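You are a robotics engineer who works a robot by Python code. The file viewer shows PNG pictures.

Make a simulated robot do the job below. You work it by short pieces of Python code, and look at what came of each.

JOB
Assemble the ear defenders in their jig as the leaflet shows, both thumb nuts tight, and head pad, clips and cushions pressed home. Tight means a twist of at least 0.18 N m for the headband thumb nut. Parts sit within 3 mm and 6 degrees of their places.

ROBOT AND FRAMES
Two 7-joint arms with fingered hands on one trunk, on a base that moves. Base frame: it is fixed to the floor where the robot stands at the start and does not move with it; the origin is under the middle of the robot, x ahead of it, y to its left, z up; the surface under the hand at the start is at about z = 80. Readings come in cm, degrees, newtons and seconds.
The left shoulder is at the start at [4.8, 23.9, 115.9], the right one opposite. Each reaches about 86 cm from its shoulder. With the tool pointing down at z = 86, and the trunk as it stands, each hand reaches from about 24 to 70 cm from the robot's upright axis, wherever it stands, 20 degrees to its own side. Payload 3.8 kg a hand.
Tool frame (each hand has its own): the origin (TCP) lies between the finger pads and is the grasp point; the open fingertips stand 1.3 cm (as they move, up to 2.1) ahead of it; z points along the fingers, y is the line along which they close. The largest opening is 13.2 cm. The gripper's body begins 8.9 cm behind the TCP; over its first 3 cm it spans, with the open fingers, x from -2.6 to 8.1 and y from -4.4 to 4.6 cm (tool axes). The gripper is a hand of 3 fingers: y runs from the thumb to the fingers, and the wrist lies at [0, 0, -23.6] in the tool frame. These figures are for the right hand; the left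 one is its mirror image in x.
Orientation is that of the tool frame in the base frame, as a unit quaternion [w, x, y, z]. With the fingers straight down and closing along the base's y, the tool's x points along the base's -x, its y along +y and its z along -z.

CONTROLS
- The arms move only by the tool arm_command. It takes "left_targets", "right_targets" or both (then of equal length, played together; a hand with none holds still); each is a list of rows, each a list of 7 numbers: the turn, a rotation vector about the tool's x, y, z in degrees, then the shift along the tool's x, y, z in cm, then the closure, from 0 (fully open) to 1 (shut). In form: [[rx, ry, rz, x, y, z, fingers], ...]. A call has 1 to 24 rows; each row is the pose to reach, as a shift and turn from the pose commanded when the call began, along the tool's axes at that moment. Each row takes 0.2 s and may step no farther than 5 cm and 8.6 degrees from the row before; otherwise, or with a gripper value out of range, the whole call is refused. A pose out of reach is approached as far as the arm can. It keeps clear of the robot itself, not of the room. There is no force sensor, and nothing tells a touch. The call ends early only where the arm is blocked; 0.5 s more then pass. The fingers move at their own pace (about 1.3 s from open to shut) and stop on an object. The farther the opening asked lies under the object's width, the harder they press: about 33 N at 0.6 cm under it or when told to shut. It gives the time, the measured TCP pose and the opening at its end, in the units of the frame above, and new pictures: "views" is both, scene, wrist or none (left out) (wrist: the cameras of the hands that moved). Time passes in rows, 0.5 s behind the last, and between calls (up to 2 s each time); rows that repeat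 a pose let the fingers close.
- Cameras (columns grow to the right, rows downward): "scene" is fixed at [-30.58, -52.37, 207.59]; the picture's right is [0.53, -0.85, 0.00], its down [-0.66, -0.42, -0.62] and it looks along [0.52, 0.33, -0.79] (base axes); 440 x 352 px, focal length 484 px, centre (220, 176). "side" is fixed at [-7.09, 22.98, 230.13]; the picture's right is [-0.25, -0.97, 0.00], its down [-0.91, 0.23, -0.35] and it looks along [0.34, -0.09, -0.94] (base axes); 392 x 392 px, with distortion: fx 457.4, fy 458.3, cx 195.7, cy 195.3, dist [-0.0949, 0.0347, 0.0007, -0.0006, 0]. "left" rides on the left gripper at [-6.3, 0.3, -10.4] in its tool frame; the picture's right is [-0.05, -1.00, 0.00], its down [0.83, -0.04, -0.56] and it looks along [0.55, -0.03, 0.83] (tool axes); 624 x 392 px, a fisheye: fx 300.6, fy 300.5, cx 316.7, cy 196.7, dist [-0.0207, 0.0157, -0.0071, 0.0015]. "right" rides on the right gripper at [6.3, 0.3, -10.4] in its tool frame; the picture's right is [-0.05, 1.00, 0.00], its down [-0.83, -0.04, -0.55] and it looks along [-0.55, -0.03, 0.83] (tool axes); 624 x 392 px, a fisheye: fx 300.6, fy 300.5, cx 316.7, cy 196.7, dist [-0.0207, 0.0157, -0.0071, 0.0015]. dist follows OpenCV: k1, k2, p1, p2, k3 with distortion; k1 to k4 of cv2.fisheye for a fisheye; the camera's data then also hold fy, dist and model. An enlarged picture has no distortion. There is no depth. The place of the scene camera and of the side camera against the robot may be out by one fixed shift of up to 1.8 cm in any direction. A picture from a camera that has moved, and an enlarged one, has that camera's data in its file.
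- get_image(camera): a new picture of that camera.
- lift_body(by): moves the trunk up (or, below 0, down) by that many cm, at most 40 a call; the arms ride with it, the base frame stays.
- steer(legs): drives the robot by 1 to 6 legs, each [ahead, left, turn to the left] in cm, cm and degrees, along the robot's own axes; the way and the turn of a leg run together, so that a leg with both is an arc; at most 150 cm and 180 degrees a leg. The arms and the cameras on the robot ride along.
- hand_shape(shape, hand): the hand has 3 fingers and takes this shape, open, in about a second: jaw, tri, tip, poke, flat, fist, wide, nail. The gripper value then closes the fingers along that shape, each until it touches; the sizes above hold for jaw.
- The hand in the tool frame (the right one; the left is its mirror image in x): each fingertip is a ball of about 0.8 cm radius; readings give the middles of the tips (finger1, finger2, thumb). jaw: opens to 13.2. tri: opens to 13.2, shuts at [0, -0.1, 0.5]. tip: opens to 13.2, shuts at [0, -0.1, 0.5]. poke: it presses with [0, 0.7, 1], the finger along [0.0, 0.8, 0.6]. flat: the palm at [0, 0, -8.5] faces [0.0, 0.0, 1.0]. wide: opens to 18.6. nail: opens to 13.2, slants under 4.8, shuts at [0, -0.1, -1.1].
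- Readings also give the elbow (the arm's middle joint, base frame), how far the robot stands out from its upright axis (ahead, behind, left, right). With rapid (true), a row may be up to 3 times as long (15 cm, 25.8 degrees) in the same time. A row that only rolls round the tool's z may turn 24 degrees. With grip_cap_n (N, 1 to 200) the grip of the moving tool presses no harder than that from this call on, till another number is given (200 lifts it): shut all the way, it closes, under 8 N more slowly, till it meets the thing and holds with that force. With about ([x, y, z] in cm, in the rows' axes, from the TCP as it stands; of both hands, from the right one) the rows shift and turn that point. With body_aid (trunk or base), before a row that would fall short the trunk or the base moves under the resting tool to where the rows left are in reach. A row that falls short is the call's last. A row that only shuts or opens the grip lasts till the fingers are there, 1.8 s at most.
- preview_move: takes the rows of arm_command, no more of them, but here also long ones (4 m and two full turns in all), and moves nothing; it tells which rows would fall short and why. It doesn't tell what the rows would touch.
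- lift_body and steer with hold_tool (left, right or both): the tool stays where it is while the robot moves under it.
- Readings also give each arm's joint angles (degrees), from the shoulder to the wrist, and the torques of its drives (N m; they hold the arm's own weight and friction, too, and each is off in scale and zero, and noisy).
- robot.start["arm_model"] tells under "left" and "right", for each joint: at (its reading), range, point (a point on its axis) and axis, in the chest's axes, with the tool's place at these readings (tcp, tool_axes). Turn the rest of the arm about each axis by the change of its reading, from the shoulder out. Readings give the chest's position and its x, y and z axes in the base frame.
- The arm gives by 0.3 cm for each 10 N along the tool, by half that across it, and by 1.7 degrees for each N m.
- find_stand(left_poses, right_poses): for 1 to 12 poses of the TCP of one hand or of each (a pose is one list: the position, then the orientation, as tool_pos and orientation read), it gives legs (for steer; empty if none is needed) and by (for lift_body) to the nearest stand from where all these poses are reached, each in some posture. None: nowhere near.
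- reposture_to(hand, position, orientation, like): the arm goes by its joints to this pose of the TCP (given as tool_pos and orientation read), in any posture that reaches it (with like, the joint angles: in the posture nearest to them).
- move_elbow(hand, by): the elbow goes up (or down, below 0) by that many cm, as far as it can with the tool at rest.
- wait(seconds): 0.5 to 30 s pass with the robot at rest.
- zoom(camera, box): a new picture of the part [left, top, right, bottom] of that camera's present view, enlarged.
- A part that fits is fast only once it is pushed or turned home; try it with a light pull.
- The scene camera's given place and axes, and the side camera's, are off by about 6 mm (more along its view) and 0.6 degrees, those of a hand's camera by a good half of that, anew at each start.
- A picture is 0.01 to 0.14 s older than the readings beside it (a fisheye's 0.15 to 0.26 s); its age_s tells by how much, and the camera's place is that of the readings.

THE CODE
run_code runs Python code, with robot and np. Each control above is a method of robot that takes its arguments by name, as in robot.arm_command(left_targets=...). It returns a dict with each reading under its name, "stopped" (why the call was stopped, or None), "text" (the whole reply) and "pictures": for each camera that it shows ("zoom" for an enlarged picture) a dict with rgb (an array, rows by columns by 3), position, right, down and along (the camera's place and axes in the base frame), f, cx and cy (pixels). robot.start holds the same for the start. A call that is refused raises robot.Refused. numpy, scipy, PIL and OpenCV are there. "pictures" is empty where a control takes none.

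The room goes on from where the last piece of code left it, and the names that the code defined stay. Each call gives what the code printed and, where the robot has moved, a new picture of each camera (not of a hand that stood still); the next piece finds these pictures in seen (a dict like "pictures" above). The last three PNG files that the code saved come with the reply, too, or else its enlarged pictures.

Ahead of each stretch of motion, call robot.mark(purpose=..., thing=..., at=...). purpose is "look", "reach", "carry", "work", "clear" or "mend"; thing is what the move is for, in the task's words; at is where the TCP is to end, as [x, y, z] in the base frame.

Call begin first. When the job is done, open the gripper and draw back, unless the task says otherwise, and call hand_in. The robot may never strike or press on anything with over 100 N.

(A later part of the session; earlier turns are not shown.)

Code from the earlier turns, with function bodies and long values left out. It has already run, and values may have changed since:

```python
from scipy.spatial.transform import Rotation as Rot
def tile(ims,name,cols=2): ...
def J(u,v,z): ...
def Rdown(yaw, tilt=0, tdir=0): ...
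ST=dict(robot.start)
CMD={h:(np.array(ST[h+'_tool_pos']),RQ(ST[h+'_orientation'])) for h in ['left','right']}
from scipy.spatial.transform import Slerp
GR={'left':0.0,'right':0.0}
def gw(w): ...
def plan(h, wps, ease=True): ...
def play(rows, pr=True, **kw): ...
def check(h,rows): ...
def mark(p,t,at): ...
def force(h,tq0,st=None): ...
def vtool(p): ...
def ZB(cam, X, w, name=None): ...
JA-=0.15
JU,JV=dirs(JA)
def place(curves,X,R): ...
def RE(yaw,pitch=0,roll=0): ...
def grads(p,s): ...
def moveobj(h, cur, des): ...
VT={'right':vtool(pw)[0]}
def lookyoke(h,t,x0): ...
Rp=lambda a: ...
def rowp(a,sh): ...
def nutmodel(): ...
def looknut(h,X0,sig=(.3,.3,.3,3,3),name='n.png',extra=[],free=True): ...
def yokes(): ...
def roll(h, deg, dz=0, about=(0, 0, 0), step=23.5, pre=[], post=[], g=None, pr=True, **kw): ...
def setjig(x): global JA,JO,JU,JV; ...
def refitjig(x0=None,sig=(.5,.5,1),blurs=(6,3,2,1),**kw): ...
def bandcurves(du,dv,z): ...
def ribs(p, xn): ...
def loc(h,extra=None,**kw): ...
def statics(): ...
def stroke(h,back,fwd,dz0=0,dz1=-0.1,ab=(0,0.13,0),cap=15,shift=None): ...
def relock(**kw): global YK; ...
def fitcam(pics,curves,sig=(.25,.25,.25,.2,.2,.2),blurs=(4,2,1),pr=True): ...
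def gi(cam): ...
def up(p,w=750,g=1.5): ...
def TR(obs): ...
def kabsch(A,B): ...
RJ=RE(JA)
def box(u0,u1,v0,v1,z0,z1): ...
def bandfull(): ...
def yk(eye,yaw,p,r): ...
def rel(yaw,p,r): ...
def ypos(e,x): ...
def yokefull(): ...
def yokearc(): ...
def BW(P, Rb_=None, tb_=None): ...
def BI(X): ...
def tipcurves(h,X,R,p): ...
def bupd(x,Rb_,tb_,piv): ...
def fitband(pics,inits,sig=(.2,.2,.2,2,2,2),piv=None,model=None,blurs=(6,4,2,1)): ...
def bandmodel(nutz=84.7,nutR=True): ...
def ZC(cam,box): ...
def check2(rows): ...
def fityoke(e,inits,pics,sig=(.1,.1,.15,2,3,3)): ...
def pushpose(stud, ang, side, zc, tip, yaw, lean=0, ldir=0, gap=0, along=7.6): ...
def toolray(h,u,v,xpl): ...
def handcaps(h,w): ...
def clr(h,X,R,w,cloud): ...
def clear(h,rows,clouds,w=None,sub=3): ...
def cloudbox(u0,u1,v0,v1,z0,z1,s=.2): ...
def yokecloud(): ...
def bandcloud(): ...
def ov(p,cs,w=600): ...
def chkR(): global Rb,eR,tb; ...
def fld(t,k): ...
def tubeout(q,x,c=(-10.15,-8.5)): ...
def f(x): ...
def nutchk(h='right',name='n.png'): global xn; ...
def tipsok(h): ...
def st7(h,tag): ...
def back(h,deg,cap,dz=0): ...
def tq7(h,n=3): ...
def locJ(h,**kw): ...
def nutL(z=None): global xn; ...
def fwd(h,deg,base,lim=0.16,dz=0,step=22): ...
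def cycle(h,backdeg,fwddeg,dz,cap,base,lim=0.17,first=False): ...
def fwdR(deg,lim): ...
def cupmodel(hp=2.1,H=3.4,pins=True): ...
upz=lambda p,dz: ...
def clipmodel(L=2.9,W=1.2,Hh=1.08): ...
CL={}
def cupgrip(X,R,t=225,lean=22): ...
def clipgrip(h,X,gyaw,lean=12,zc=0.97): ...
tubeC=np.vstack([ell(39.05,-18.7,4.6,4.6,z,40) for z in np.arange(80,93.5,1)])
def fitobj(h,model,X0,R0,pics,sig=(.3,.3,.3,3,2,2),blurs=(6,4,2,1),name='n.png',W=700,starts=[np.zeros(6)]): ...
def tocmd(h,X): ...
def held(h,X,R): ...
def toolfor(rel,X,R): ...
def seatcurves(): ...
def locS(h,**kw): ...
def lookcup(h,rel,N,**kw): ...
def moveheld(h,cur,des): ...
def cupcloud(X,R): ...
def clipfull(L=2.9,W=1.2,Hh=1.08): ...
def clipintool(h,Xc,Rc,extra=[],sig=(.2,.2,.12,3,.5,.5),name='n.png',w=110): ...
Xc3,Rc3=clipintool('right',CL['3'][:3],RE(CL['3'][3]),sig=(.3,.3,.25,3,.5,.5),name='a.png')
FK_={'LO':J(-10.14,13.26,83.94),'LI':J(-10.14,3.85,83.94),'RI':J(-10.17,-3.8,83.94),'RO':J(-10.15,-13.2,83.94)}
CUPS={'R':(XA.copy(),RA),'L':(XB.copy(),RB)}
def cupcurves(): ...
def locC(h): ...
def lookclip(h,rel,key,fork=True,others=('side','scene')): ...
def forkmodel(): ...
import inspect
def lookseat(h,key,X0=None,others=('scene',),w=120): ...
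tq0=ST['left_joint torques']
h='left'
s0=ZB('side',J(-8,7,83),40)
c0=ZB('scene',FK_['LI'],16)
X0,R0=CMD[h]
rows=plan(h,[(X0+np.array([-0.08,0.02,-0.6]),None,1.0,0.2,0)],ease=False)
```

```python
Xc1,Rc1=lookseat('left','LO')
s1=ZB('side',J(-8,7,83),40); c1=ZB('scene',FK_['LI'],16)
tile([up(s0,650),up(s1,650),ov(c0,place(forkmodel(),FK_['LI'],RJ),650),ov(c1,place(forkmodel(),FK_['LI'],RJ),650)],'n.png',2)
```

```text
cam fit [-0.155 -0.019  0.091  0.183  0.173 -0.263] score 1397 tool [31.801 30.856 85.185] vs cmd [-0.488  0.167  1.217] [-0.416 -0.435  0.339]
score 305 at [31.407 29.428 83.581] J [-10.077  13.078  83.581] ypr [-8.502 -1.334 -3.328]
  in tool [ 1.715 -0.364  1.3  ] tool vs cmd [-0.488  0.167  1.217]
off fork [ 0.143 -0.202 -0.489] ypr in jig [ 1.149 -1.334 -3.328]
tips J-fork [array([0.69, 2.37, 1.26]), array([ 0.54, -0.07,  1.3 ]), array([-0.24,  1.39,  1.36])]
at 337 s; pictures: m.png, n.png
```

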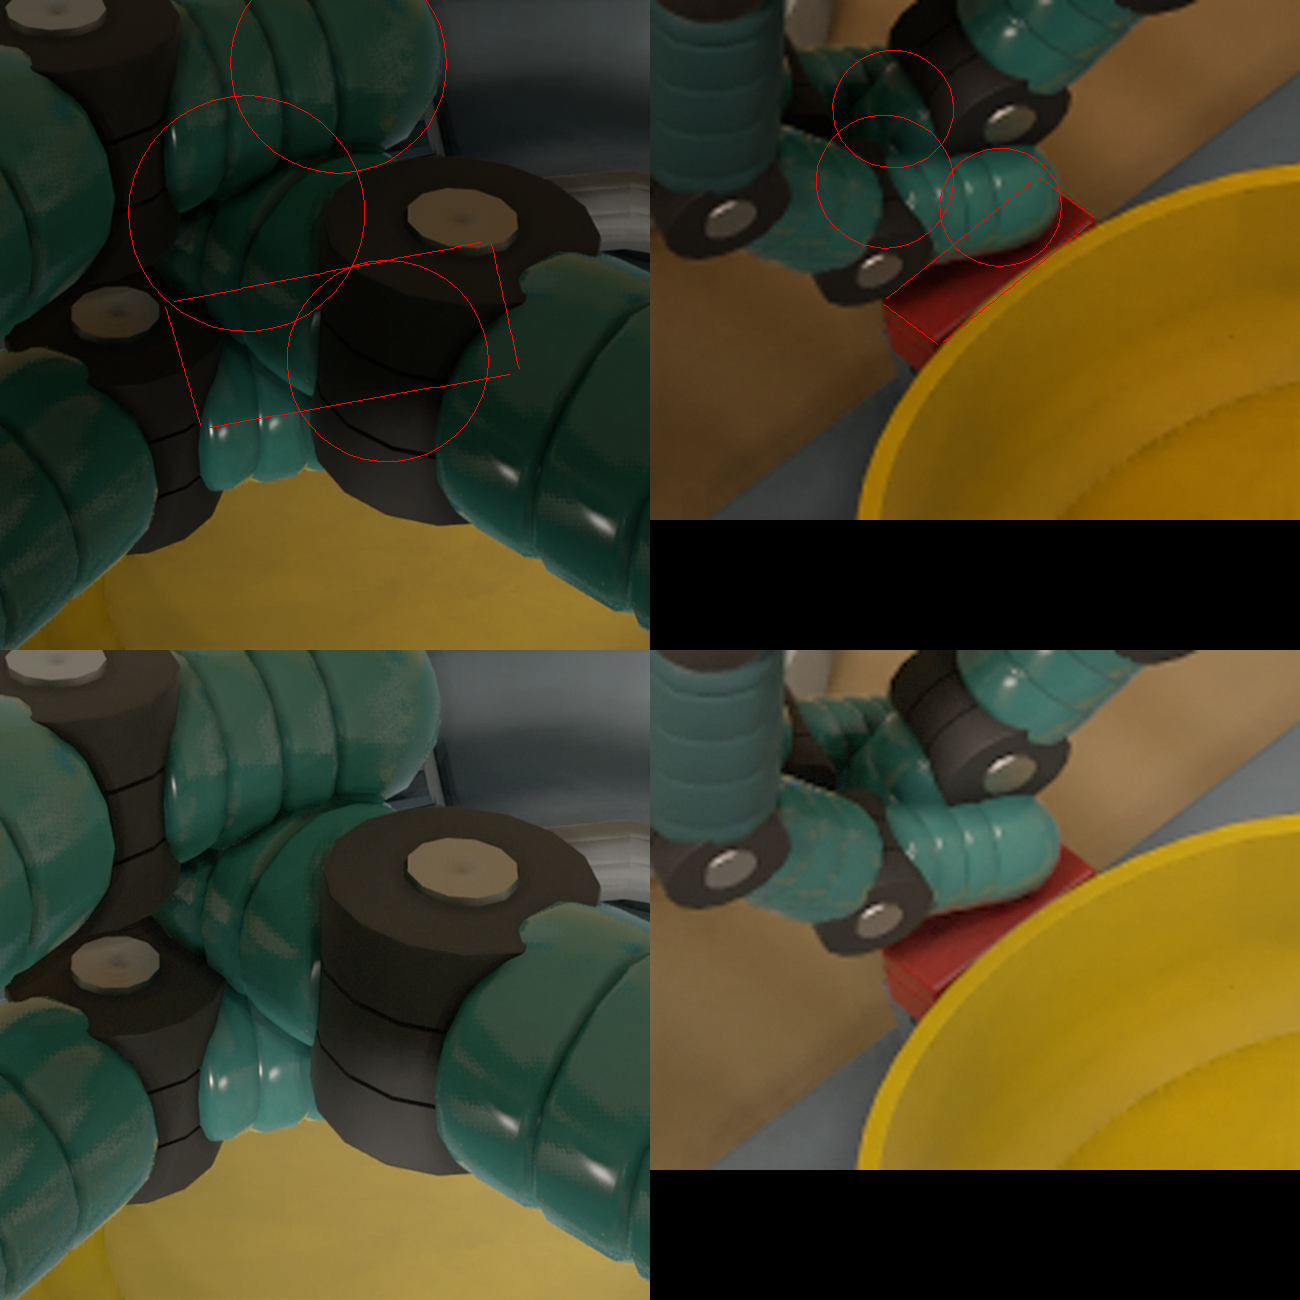

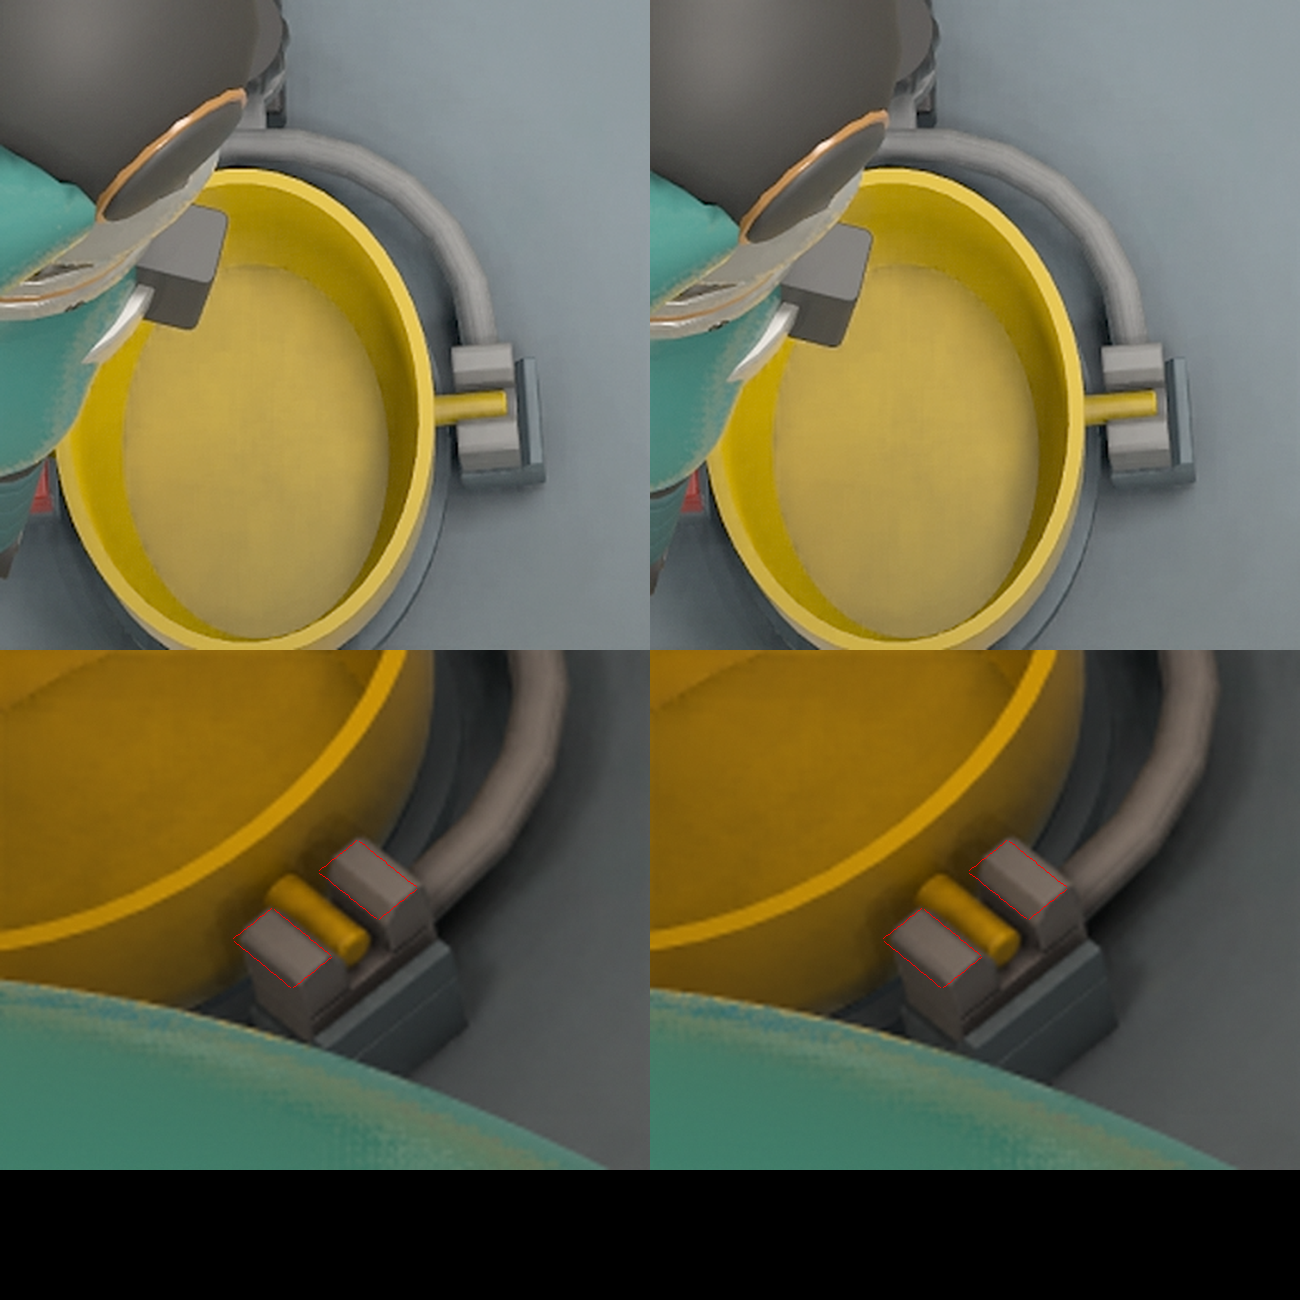

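```python
h='right'
Xc3,Rc3=clipintool('right',Xc3,Rc3,extra=[],name='m.png',w=130)
print(CMD[h][0],(CMD[h][1]*Rdown(-74,24,90).inv()).as_euler('ZYX',degrees=True), GR)
print(clipgrip('right',Xc3,Rc3.as_euler('ZYX',degrees=True)[0],24)[0], VT[h])
```

```text
score 362 at [ 22.687 -31.588  80.41 ] J [ -8.446 -48.537  80.41 ] ypr [61.404 -0.018 -0.138]
  in tool [-1.96  -0.2    3.552] tool vs cmd [ 0.06  -0.15   0.159]
  tips in clip frame [array([2.19, 2.37, 4.35]), array([2.92, 0.24, 3.46]), array([-3.38, -0.33,  3.28])]
[ 22.155 -31.601  84.282] [61.372  0.     0.   ] {'left': 1.0, 'right': 0.6666666666666666}
[ 22.313 -31.572  82.044] [ 22.216 -31.752  84.441]
at 337 s; pictures: none, as the robot has not moved
```

```python
XL,RL=CMD['left']; XR,RR=CMD['right']
Lr=plan('left',[(XL+[0,0,1.9],None,1.0,1.0,0.3),(XL+[0.3,-0.3,5.0],None,gw(4.4),1.2,0)],ease=False)
Rr=plan('right',[(XR+[0.10,0.18,-1.0],None,None,0.6,0.3),(XR+[0.10,0.18,-2.32],None,None,0.45,0)],ease=False)
mark('reach','clip 3',XR+[0.10,0.18,-2.32]); tqR=ST['right_joint torques']
if check2({'left':Lr,'right':Rr}): r=play({'left':Lr,'right':Rr},grip_cap_n=6); print(force('right',tqR))
```

```text
5 rows; ['every row is in reach']
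t=339.3 left at [32.71 30.49 89.02] d=[0.121 0.101 0.052] dR=[-0.17  -0.144  0.163] w=4.38 elbow=[16.15, 48.93, 121.54] v=29.7
   q=[81.5, 95.9, -76.7, 137.1, -98.1, 81.6, 36.5] tq=[6.92, 5.36, 5.27, -0.33, -0.07, 0.13, -0.11]
   tips=[[-1.25, 3.02, 0.48], [1.28, 3.02, 0.5], [-0.09, -3.12, 0.44]]
t=339.3 right at [ 22.43 -31.5   81.91] d=[ 0.175 -0.079 -0.052] dR=[ 0.117 -0.306  0.14 ] w=4.41 elbow=[16.61, -59.12, 116.26] v=-76.7
   q=[59.6, 91.4, -70.8, 135.4, 97.4, -67.2, -24.1] tq=[7.6, 9.52, 2.65, 2.22, 0.45, 0.11, -0.11]
   tips=[[1.2, 3.01, 0.55], [-1.22, 3.07, 0.5], [-0.02, -3.14, 0.41]]
[ 0.319  1.52   0.268 -0.264  0.14   0.057]
at 339 s; pictures: scene, right, left, side
```

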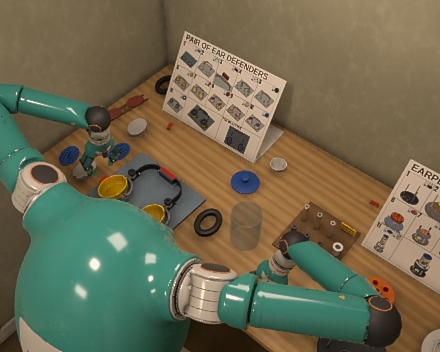

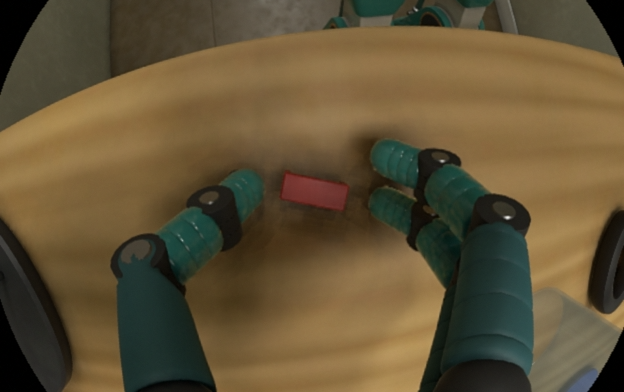

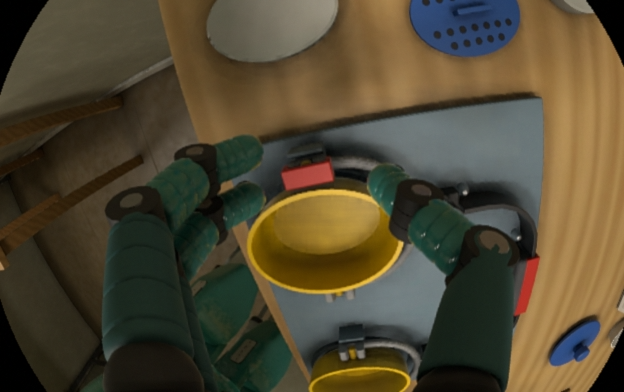

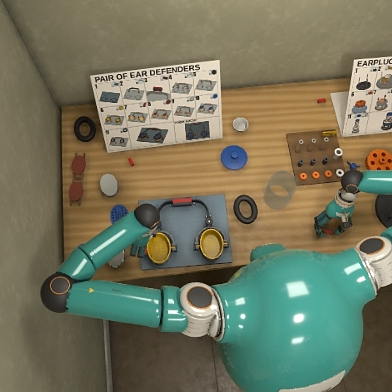

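```python
Xc1,Rc1=lookseat('left','LO',others=('scene','side'),w=80)
p=ZB('right',Xc3+[0,0,1],130); Xc3,Rc3=clipintool('right',Xc3,Rc3,name=None,w=130); Xv,Rv=vtool(p)
tile([ov(p,place(clipfull(2.87),Xc3,Rc3)+tipcurves('right',Xv,Rv,p),700),up(ZB('side',Xc3,25),700)],'n.png',2)
```

```text
cam fit [-0.16  -0.079 -0.036 -0.104  0.116 -0.162] score 1778 tool [32.524 30.475 89.173] vs cmd [-0.066  0.086  0.205] [-0.254 -0.094  0.316]
score 853 at [31.372 29.612 83.42 ] J [-10.143  13.253  83.42 ] ypr [-8.737  0.437 -4.051]
  in tool [2.272 0.23  5.473] tool vs cmd [-0.066  0.086  0.205]
off fork [ 0.077 -0.027 -0.65 ] ypr in jig [ 0.914  0.437 -4.051]
tips J-fork [array([-1.5 ,  3.1 ,  5.08]), array([-2.2 ,  0.71,  4.62]), array([4.08, 0.35, 4.45])]
score 383 at [ 22.631 -31.709  80.216] J [ -8.48  -48.665  80.216] ypr [61.356  0.165 -0.023]
  in tool [-0.932 -0.188  1.628] tool vs cmd [ 0.153 -0.257  0.126]
  tips in clip frame [array([2.47, 2.26, 2.18]), array([3.2 , 0.13, 1.3 ]), array([-3.09, -0.45,  1.13])]
at 339 s; pictures: m.png, n.png
```

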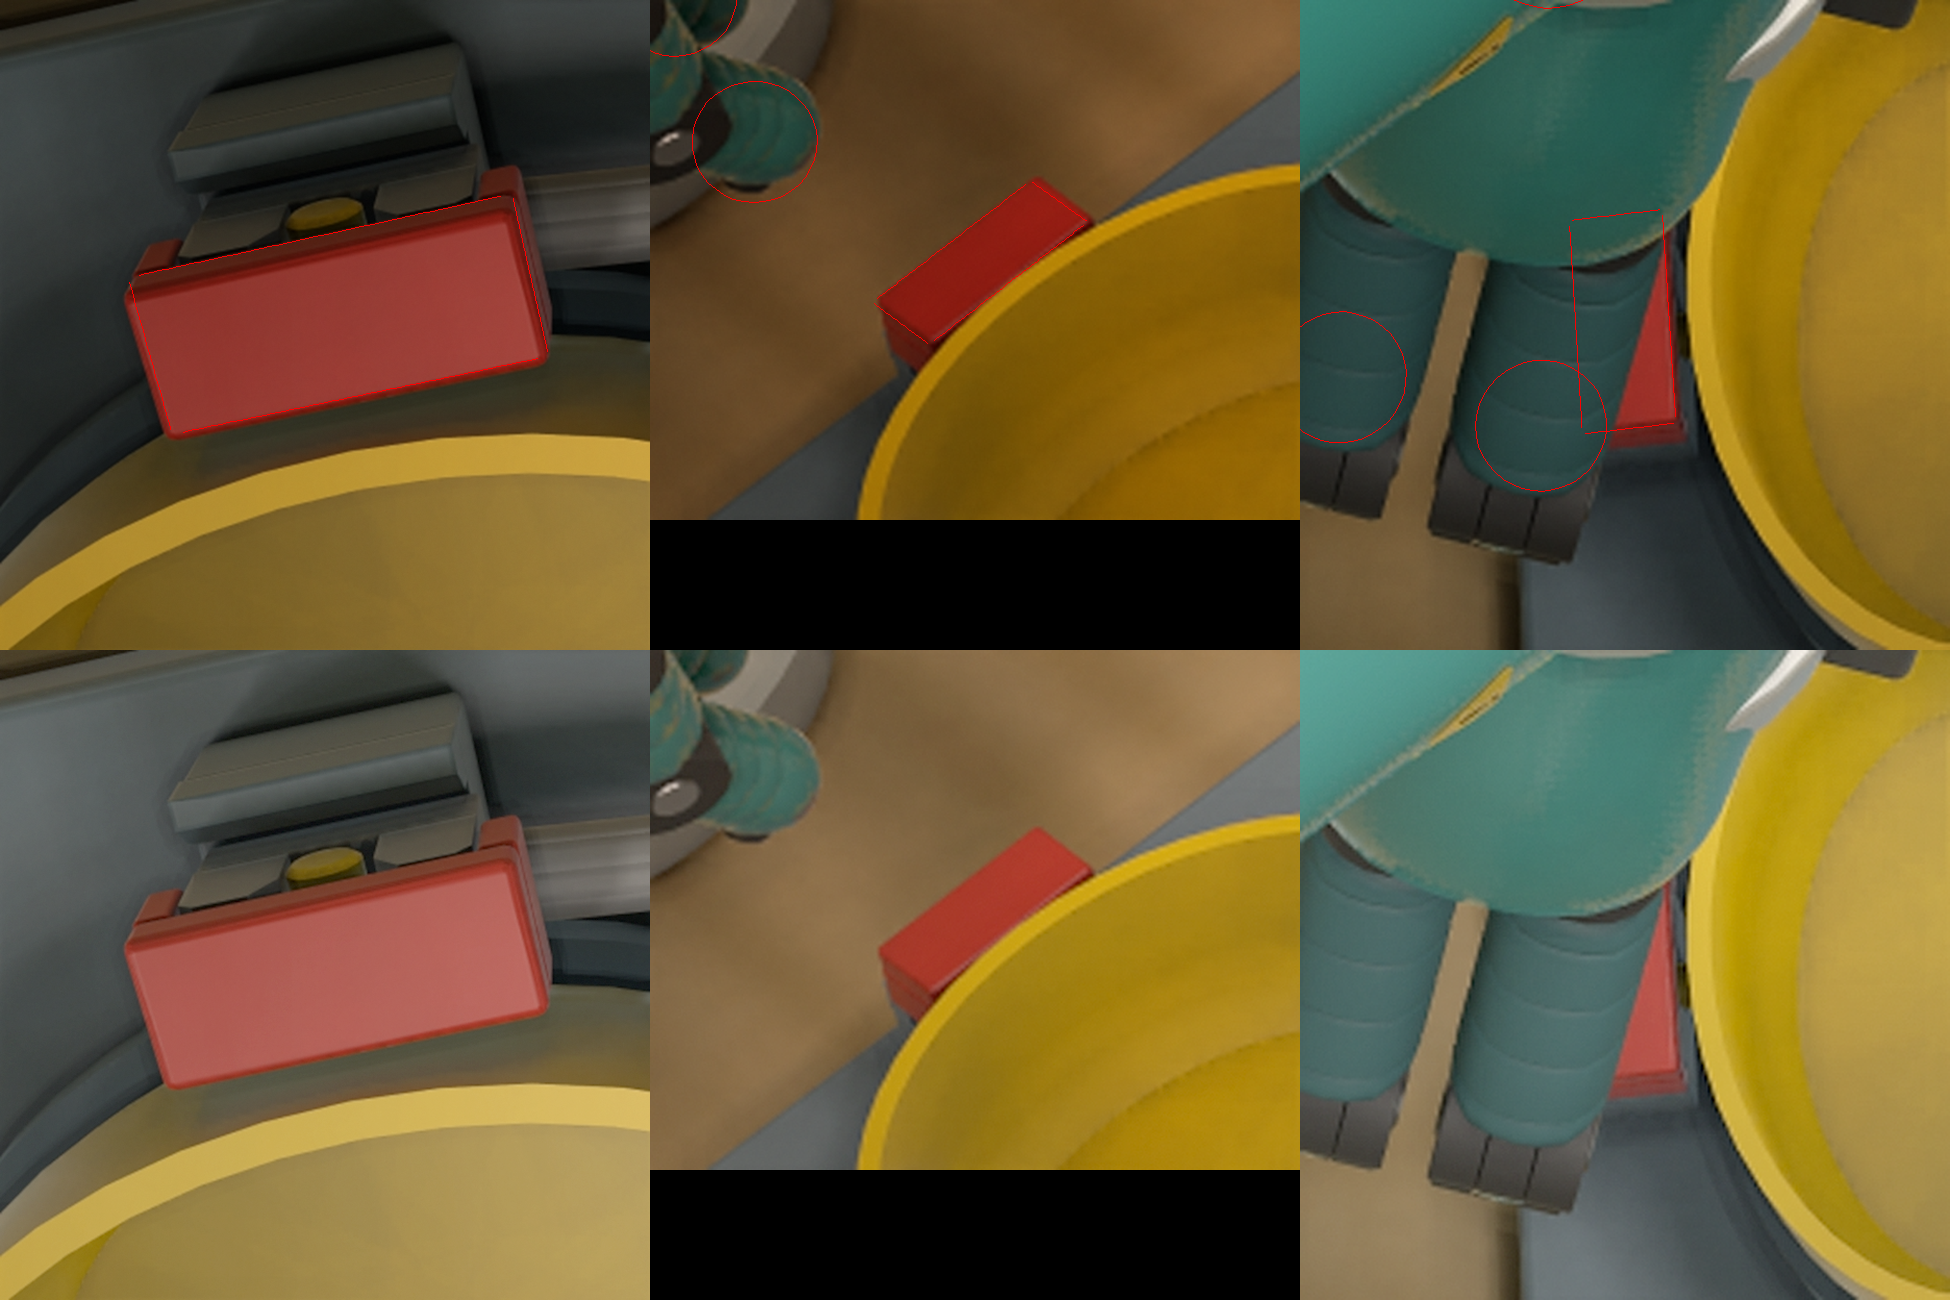

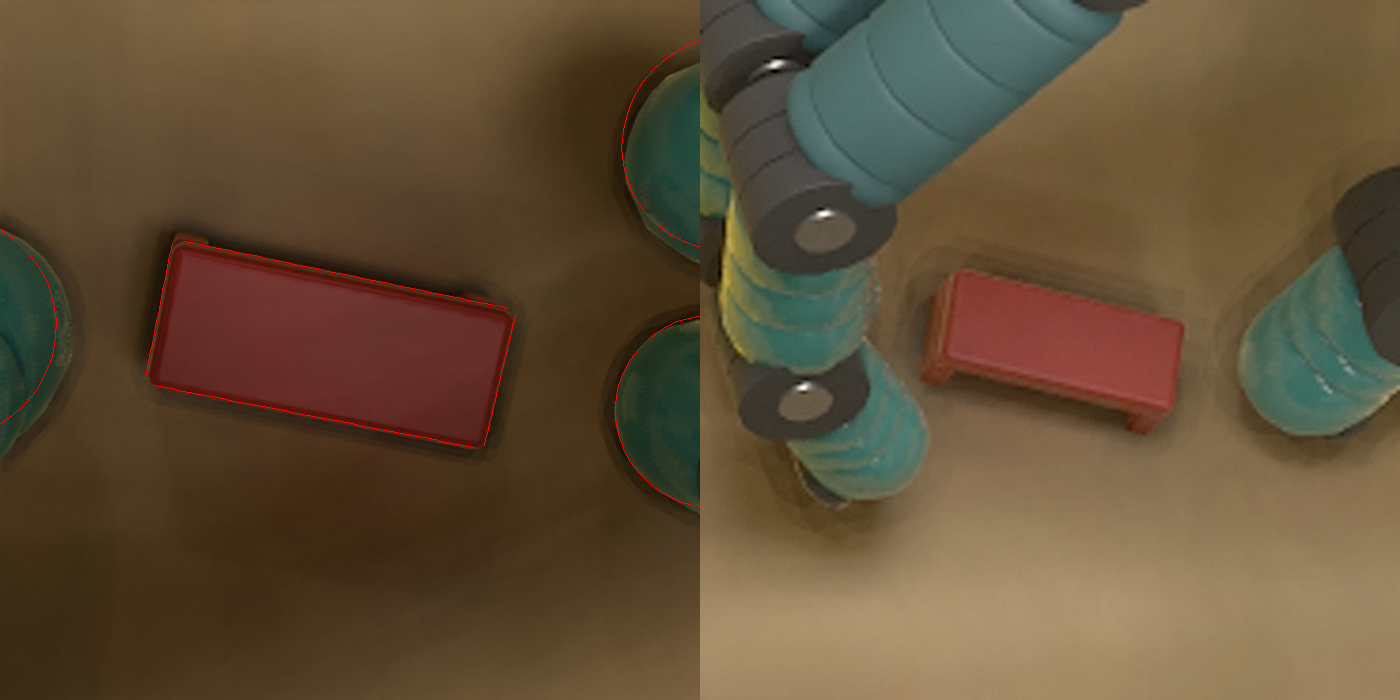

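```python
def clipgripM(X,gyaw,lean=12,zc=0.97):
    Rt=RE(gyaw)*Rdown(106,lean,-90); mid=np.array([-0.6,0.0,0.47])
    return np.array(X)+[0,0,zc]-Rt.apply(mid),Rt
for k in FK_: FK_[k][2]=84.15
Xg2,Rg2=clipgripM(CL['2'][:3],CL['2'][3]); print(Xg2)
XL,RL=CMD['left']; XR,RR=CMD['right']
Lr=plan('left',[(XL+[8,-0.5,1.5],None,gw(4.4),4.4,3),(Xg2+[-4,0,6.5],Rg2,None,4.4,3),(Xg2+[0,0,2.4],Rg2,None,2.0,0)])
d3=Rc3.apply([0.03,0.2,-0.15])
Rr=plan('right',[(XR+d3,None,None,0.15,0)],ease=False); Rr+=[(Rr[-1][0],RR,1.0)]
leaf=np.array([np.array([71,36,80])*(1-s)+np.array([66,-6.5,80])*s+t*np.array([14.5,-1.7,26]) for s in np.linspace(-.02,1,44) for t in np.linspace(0,1,30)])
clear('left',Lr+[(Xg2,Rg2,gw(4.4))],{'leaf':leaf},w=4.4)
ok=check2({'left':Lr,'right':Rr}); print(check('left',Lr+[(Xg2,Rg2,gw(4.4))]))
```

```text
[64.971 27.401 81.645]
{'leaf': (np.float64(1.77), 'cap', 10, 'row', 14.0)}
13 rows; ['every row is in reach']
14 rows; every row is in reach
True
at 339 s; pictures: scene, side
```

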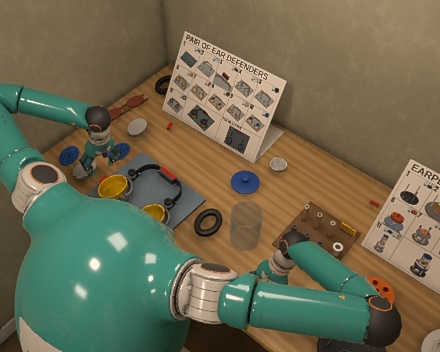

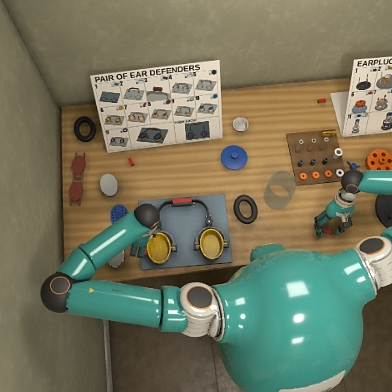

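```python
Xp,Rp=clipgripM(FK_['LI']-[0,0,0.7],JA)
assert check('left',Lr+plan('left',[(Xg2+[0,0,2.4],Rg2,1.0)])[-1:]+[(Xp+[0,0,5],Rp,1.0),(Xp,Rp,1.0)])
mark('reach','clips 2 and 3',Xg2)
r=play({'left':Lr,'right':Rr},grip_cap_n=6)
```

```text
16 rows; every row is in reach
t=342.4 left at [65.08 27.39 84.01] d=[ 0.109 -0.011 -0.035] dR=[-0.133 -0.209 -0.258] w=4.36 elbow=[34.44, 33.04, 111.56] v=17.1
   q=[86.6, 48.3, -69.8, 38.3, -79.7, 77.4, 34.2] tq=[16.59, 7.81, 4.16, 0.28, 0.08, -0.15, -0.09]
   tips=[[-1.25, 3.02, 0.48], [1.28, 3.02, 0.5], [-0.09, -3.12, 0.44]]
t=342.4 right at [ 22.11 -31.28  81.78] d=[ 0.016  0.02  -0.032] dR=[ 0.018 -0.182  0.171] w=1.74 elbow=[16.28, -59.0, 116.35] v=-76.6
   q=[59.3, 91.1, -71.0, 135.7, 96.8, -67.0, -23.4] tq=[7.02, 8.23, 1.9, 1.86, 0.3, -0.07, -0.1]
   tips=[[1.25, 0.49, 0.46], [-1.33, 2.02, 0.41], [0.08, -2.08, 0.41]]
at 342 s; pictures: scene, right, left, side
```

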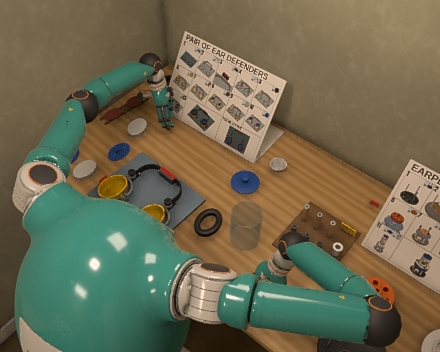

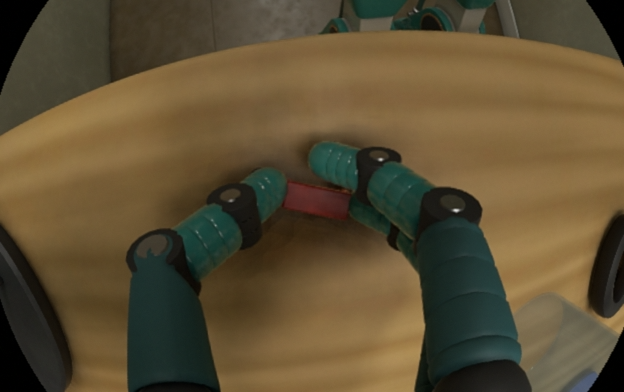

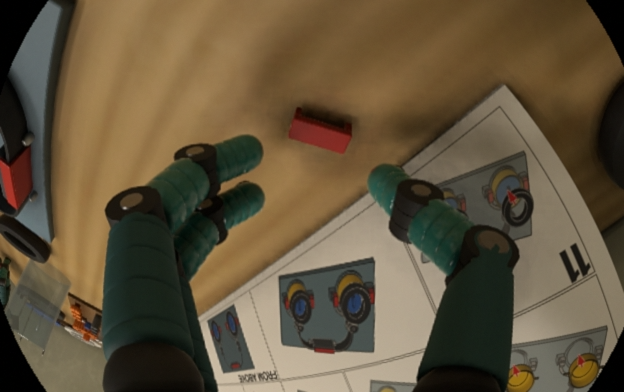

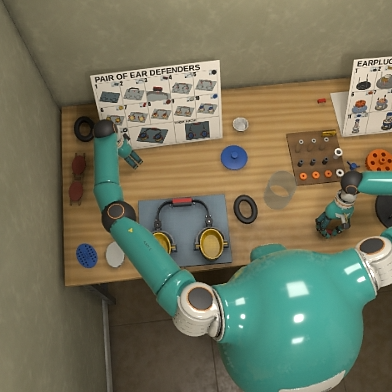

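```python
p=ZB('right',Xc3+[0,0,1],130); Xc3,Rc3=clipintool('right',Xc3,Rc3,name=None,w=130); Xv,Rv=vtool(p); rel3=held('right',Xc3,Rc3)
ims=[ov(p,place(clipfull(2.87),Xc3,Rc3)+tipcurves('right',Xv,Rv,p),650),up(ZB('side',Xc3,25),650)]
Xc2,Rc2=CL['2'][:3],RE(CL['2'][3])
p=ZB('left',Xc2+[0,0,1],130); s=ZB('side',Xc2,20); c=ZB('scene',Xc2,16)
Xc2,Rc2=clipintool('left',Xc2,Rc2,name=None,w=130); Xv,Rv=vtool(p)
ims+=[ov(p,place(clipfull(2.87),Xc2,Rc2)+tipcurves('left',Xv,Rv,p),650),ov(s,place(clipfull(2.87),Xc2,Rc2)+tipcurves('left',Xv,Rv,s),650),ov(c,place(clipfull(2.87),Xc2,Rc2)+tipcurves('left',Xv,Rv,c),650)]
tile(ims,'n.png',3)
```

```text
score 349 at [ 22.816 -31.471  80.111] J [ -8.337 -48.399  80.111] ypr [60.85   0.251 -0.298]
  in tool [-1.318 -0.124  1.476] tool vs cmd [ 0.083 -0.108  0.175]
  tips in clip frame [array([-0.16,  1.99,  2.01]), array([2.05, 0.12, 1.22]), array([-2.28,  0.27,  1.29])]
score 313 at [64.793 27.636 80.061] J [23.136 16.908 80.061] ypr [13.257 -0.061  0.483]
  in tool [-1.218 -0.236  3.962] tool vs cmd [-0.006 -0.108  0.15 ]
  tips in clip frame [array([-3.15, -0.06,  3.58]), array([-2.47, -2.44,  4.09]), array([3.08, 0.46, 3.51])]
at 342 s; pictures: n.png
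```

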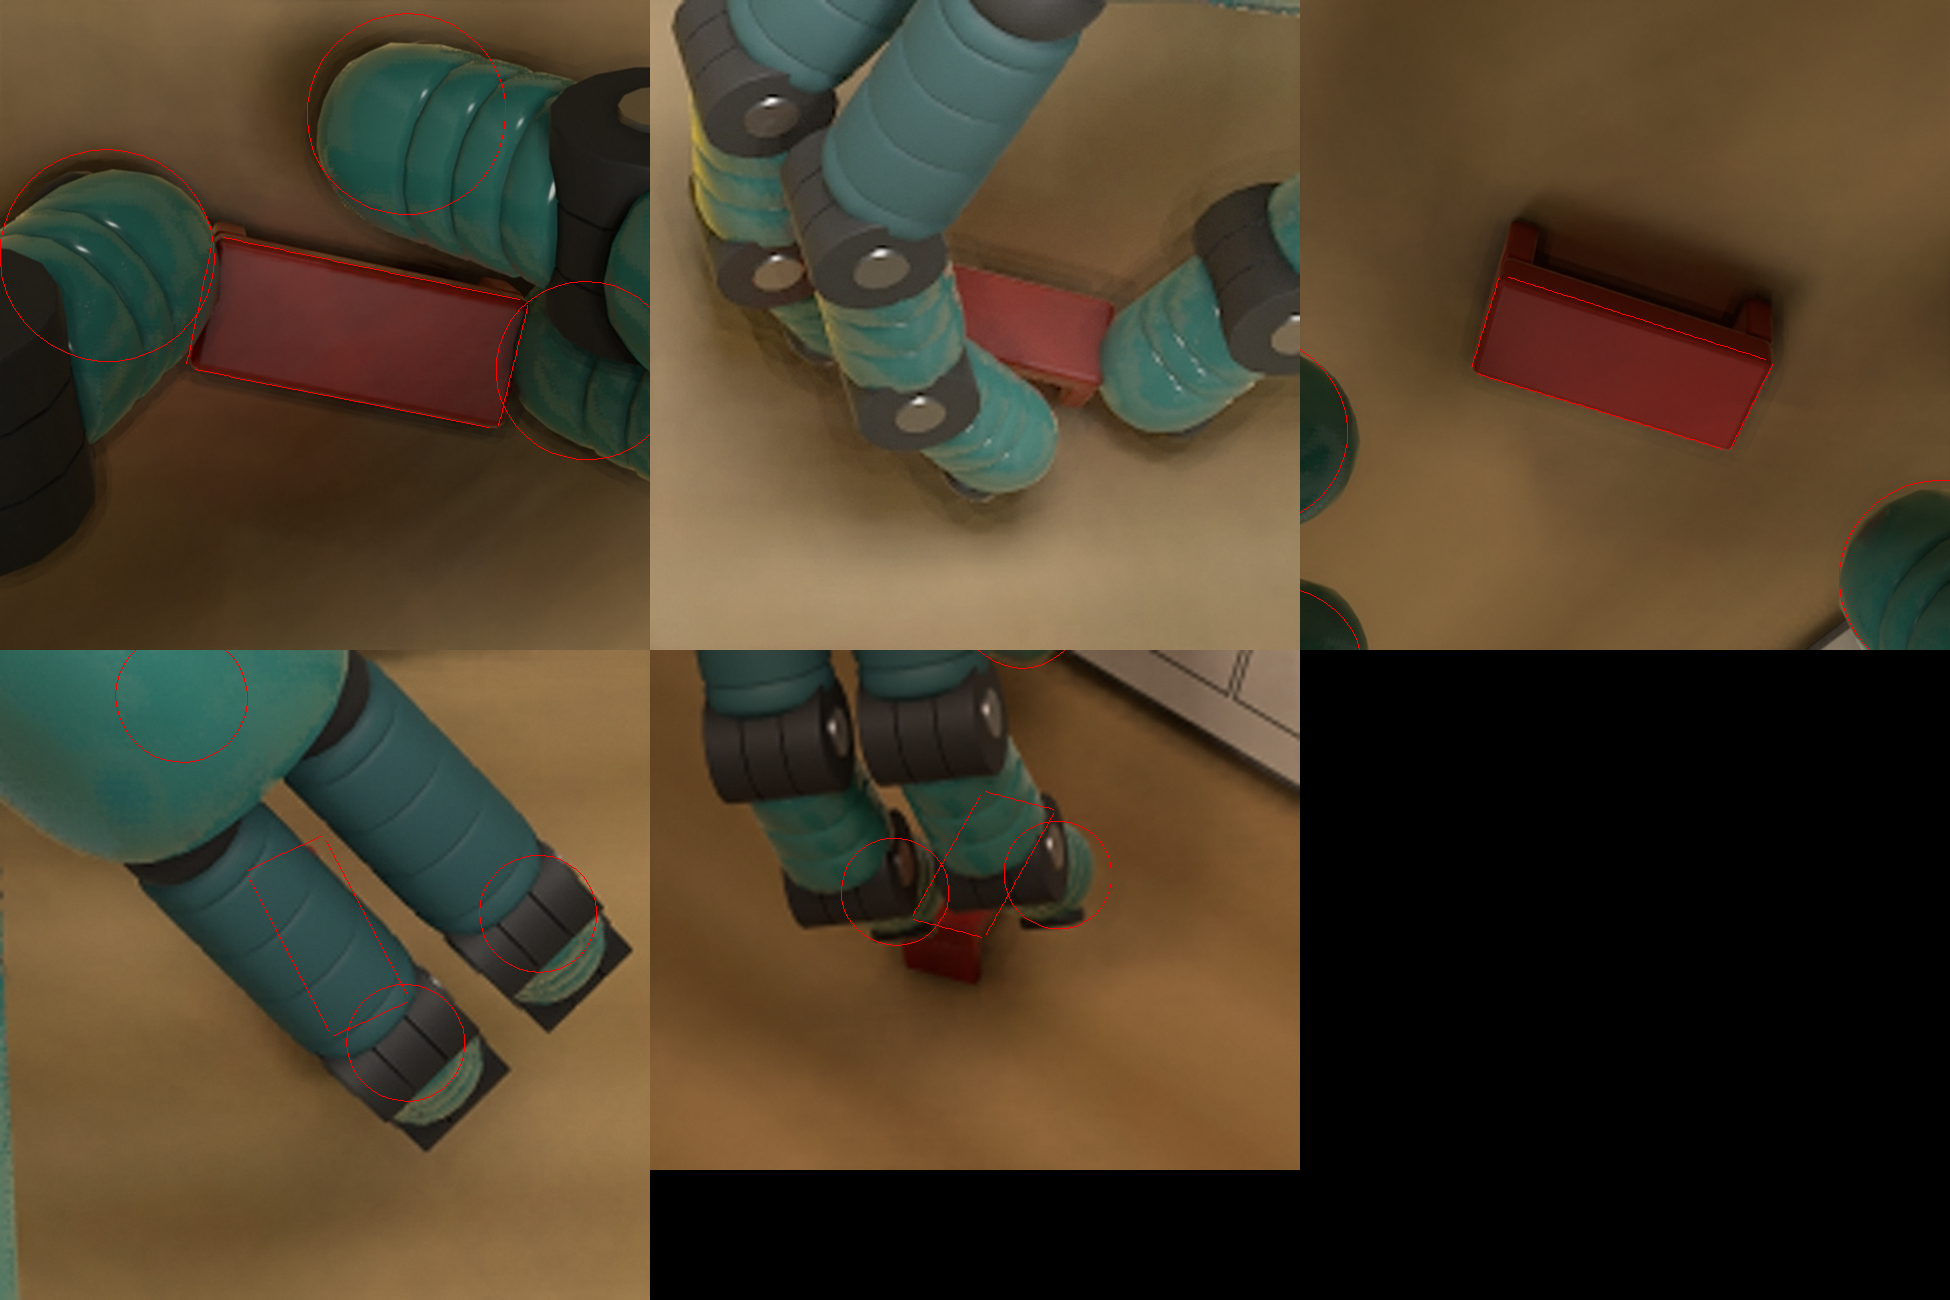

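```python
XL,RL=CMD['left']; XR,RR=CMD['right']
d2=Rc2.apply([0.03,-0.08,-2.33])
Lr=plan('left',[(XL+d2+[0,0,1.2],None,None,0.6,0.3),(XL+d2,None,None,0.45,0)],ease=False)
Xh,Rh=toolfor(rel3,FK_['RO']+[0,0,1.3]-0.1*JV,RJ*RE(180)); print(Xh)
sl=Slerp([0,1],Rot.concatenate([RR,Rh]))
Rr=plan('right',[(XR+[0,0,2.2],None,1.0,0.9,0.8),(np.array([24.5,-24,88.0]),sl(0.25),None,3.2,4),(np.array([27.0,-6,89.5]),sl(0.8),None,3.6,4),(Xh+[0,-0.3,2],Rh,None,2.6,1.2),(Xh,Rh,None,0.9,0)])
belly=np.array([[20,y,z] for y in np.linspace(-10,0.5,11) for z in np.linspace(99,108,10)])
clear('right',Rr,{'tube':tubeC,'belly':belly,'cup':cupcloud(*CUPS['R']) if len(inspect.signature(cupcloud).parameters)>=2 else cupcloud(CUPS['R'][0])},w=2.7)
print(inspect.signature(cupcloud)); ok=check2({'left':Lr,'right':Rr})
```

```text
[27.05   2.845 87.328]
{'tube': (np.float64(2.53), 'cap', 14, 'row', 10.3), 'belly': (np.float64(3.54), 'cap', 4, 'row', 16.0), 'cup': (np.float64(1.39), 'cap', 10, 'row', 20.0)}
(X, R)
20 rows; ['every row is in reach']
at 342 s; pictures: scene, side
```

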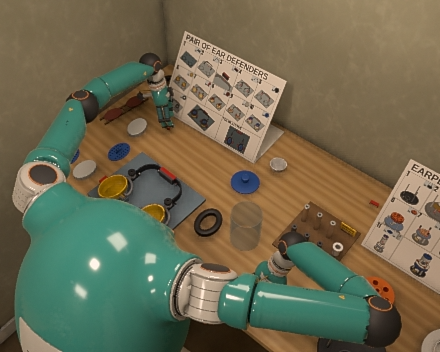

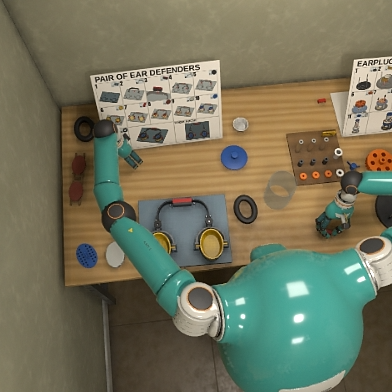

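```python
mark('carry','clip 3 to the right outer fork',Xh-[0,0,2]); tqL=ST['left_joint torques']
r=play({'left':Lr,'right':Rr},grip_cap_n=6); print(force('left',tqL))
```

```text
t=346.7 left at [65.   27.29 81.76] d=[-0.016 -0.059  0.045] dR=[-0.076 -0.111 -0.266] w=4.36 elbow=[34.33, 32.41, 110.11] v=16.5
   q=[85.1, 46.3, -69.9, 35.5, -79.9, 75.6, 32.6] tq=[16.82, 6.9, 4.17, -0.14, 0.24, -0.07, -0.16]
   tips=[[-1.25, 3.02, 0.48], [1.28, 3.02, 0.5], [-0.09, -3.12, 0.44]]
t=346.7 right at [27.1   2.78 87.16] d=[ 0.05  -0.065 -0.168] dR=[ 0.016 -0.046  0.012] w=1.79 elbow=[35.52, -15.53, 116.18] v=-30.6
   q=[109.5, 5.8, -87.0, 92.6, 100.8, -97.3, -78.1] tq=[13.6, 5.03, 4.42, 0.51, 0.29, -0.21, -0.16]
   tips=[[1.29, 0.46, 0.39], [-1.33, 2.02, 0.41], [0.08, -2.08, 0.41]]
[ 0.033  0.721  0.056  0.004 -0.055  0.077]
at 347 s; pictures: scene, right, left, side
```

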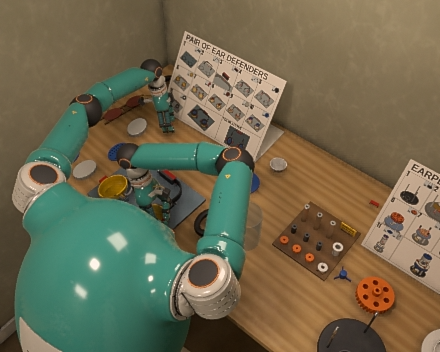

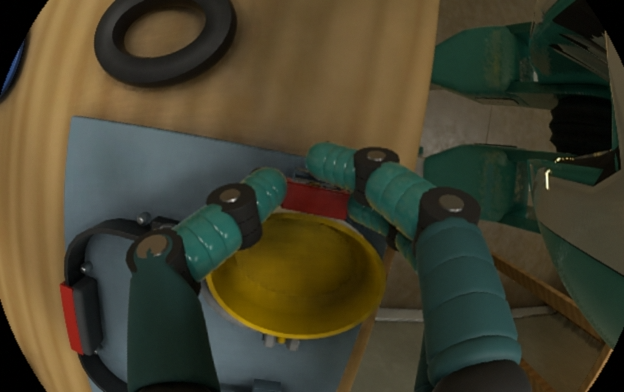

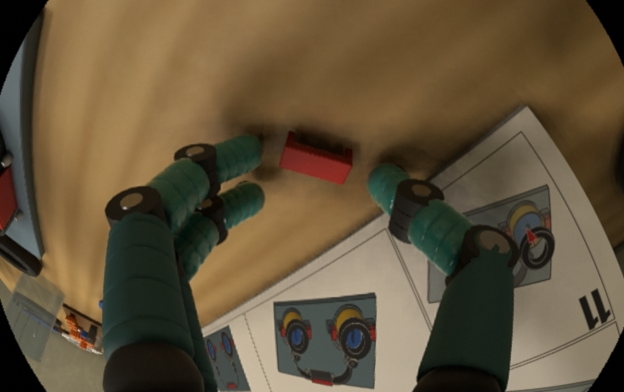

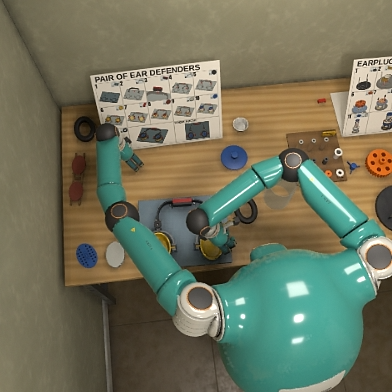

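```python
Xc3,Rc3=lookclip('right',rel3,'RO',others=('side','scene'))
p=ZB('left',Xc2+[0,0,1],170); c=ZB('scene',Xc2,16)
Xc2,Rc2=clipintool('left',Xc2,Rc2,name=None,w=130); Xv,Rv=vtool(p)
tile([ov(p,place(clipfull(2.87),Xc2,Rc2)+tipcurves('left',Xv,Rv,p),900),ov(c,place(clipfull(2.87),Xc2,Rc2)+tipcurves('left',Xv,Rv,c),900)],'n.png',2)
```

```text
cam fit [ 0.061  0.044 -0.192  0.027  0.046 -0.039] score 1162 tool [27.192  2.591 87.561] vs cmd [ 0.142 -0.254  0.233] [0.09  0.023 0.064]
score 587 at [27.067  3.259 85.428] J [ -9.969 -13.448  85.428] ypr [170.179   3.113  -0.186]
  in tool [-1.458 -0.198  1.686] tool vs cmd [ 0.142 -0.254  0.233]
off fork [ 0.211 -0.268  1.278] ypr in jig [179.83    3.113  -0.186]
score 346 at [64.711 27.708 80.015] J [23.044 16.965 80.015] ypr [14.099 -0.507  2.286]
  in tool [-0.83  -0.064  1.674] tool vs cmd [-0.053 -0.04   0.11 ]
  tips in clip frame [array([-3.08, -0.07,  1.27]), array([-2.43, -2.44,  1.86]), array([3.15, 0.37, 1.16])]
at 347 s; pictures: m.png, n.png
```

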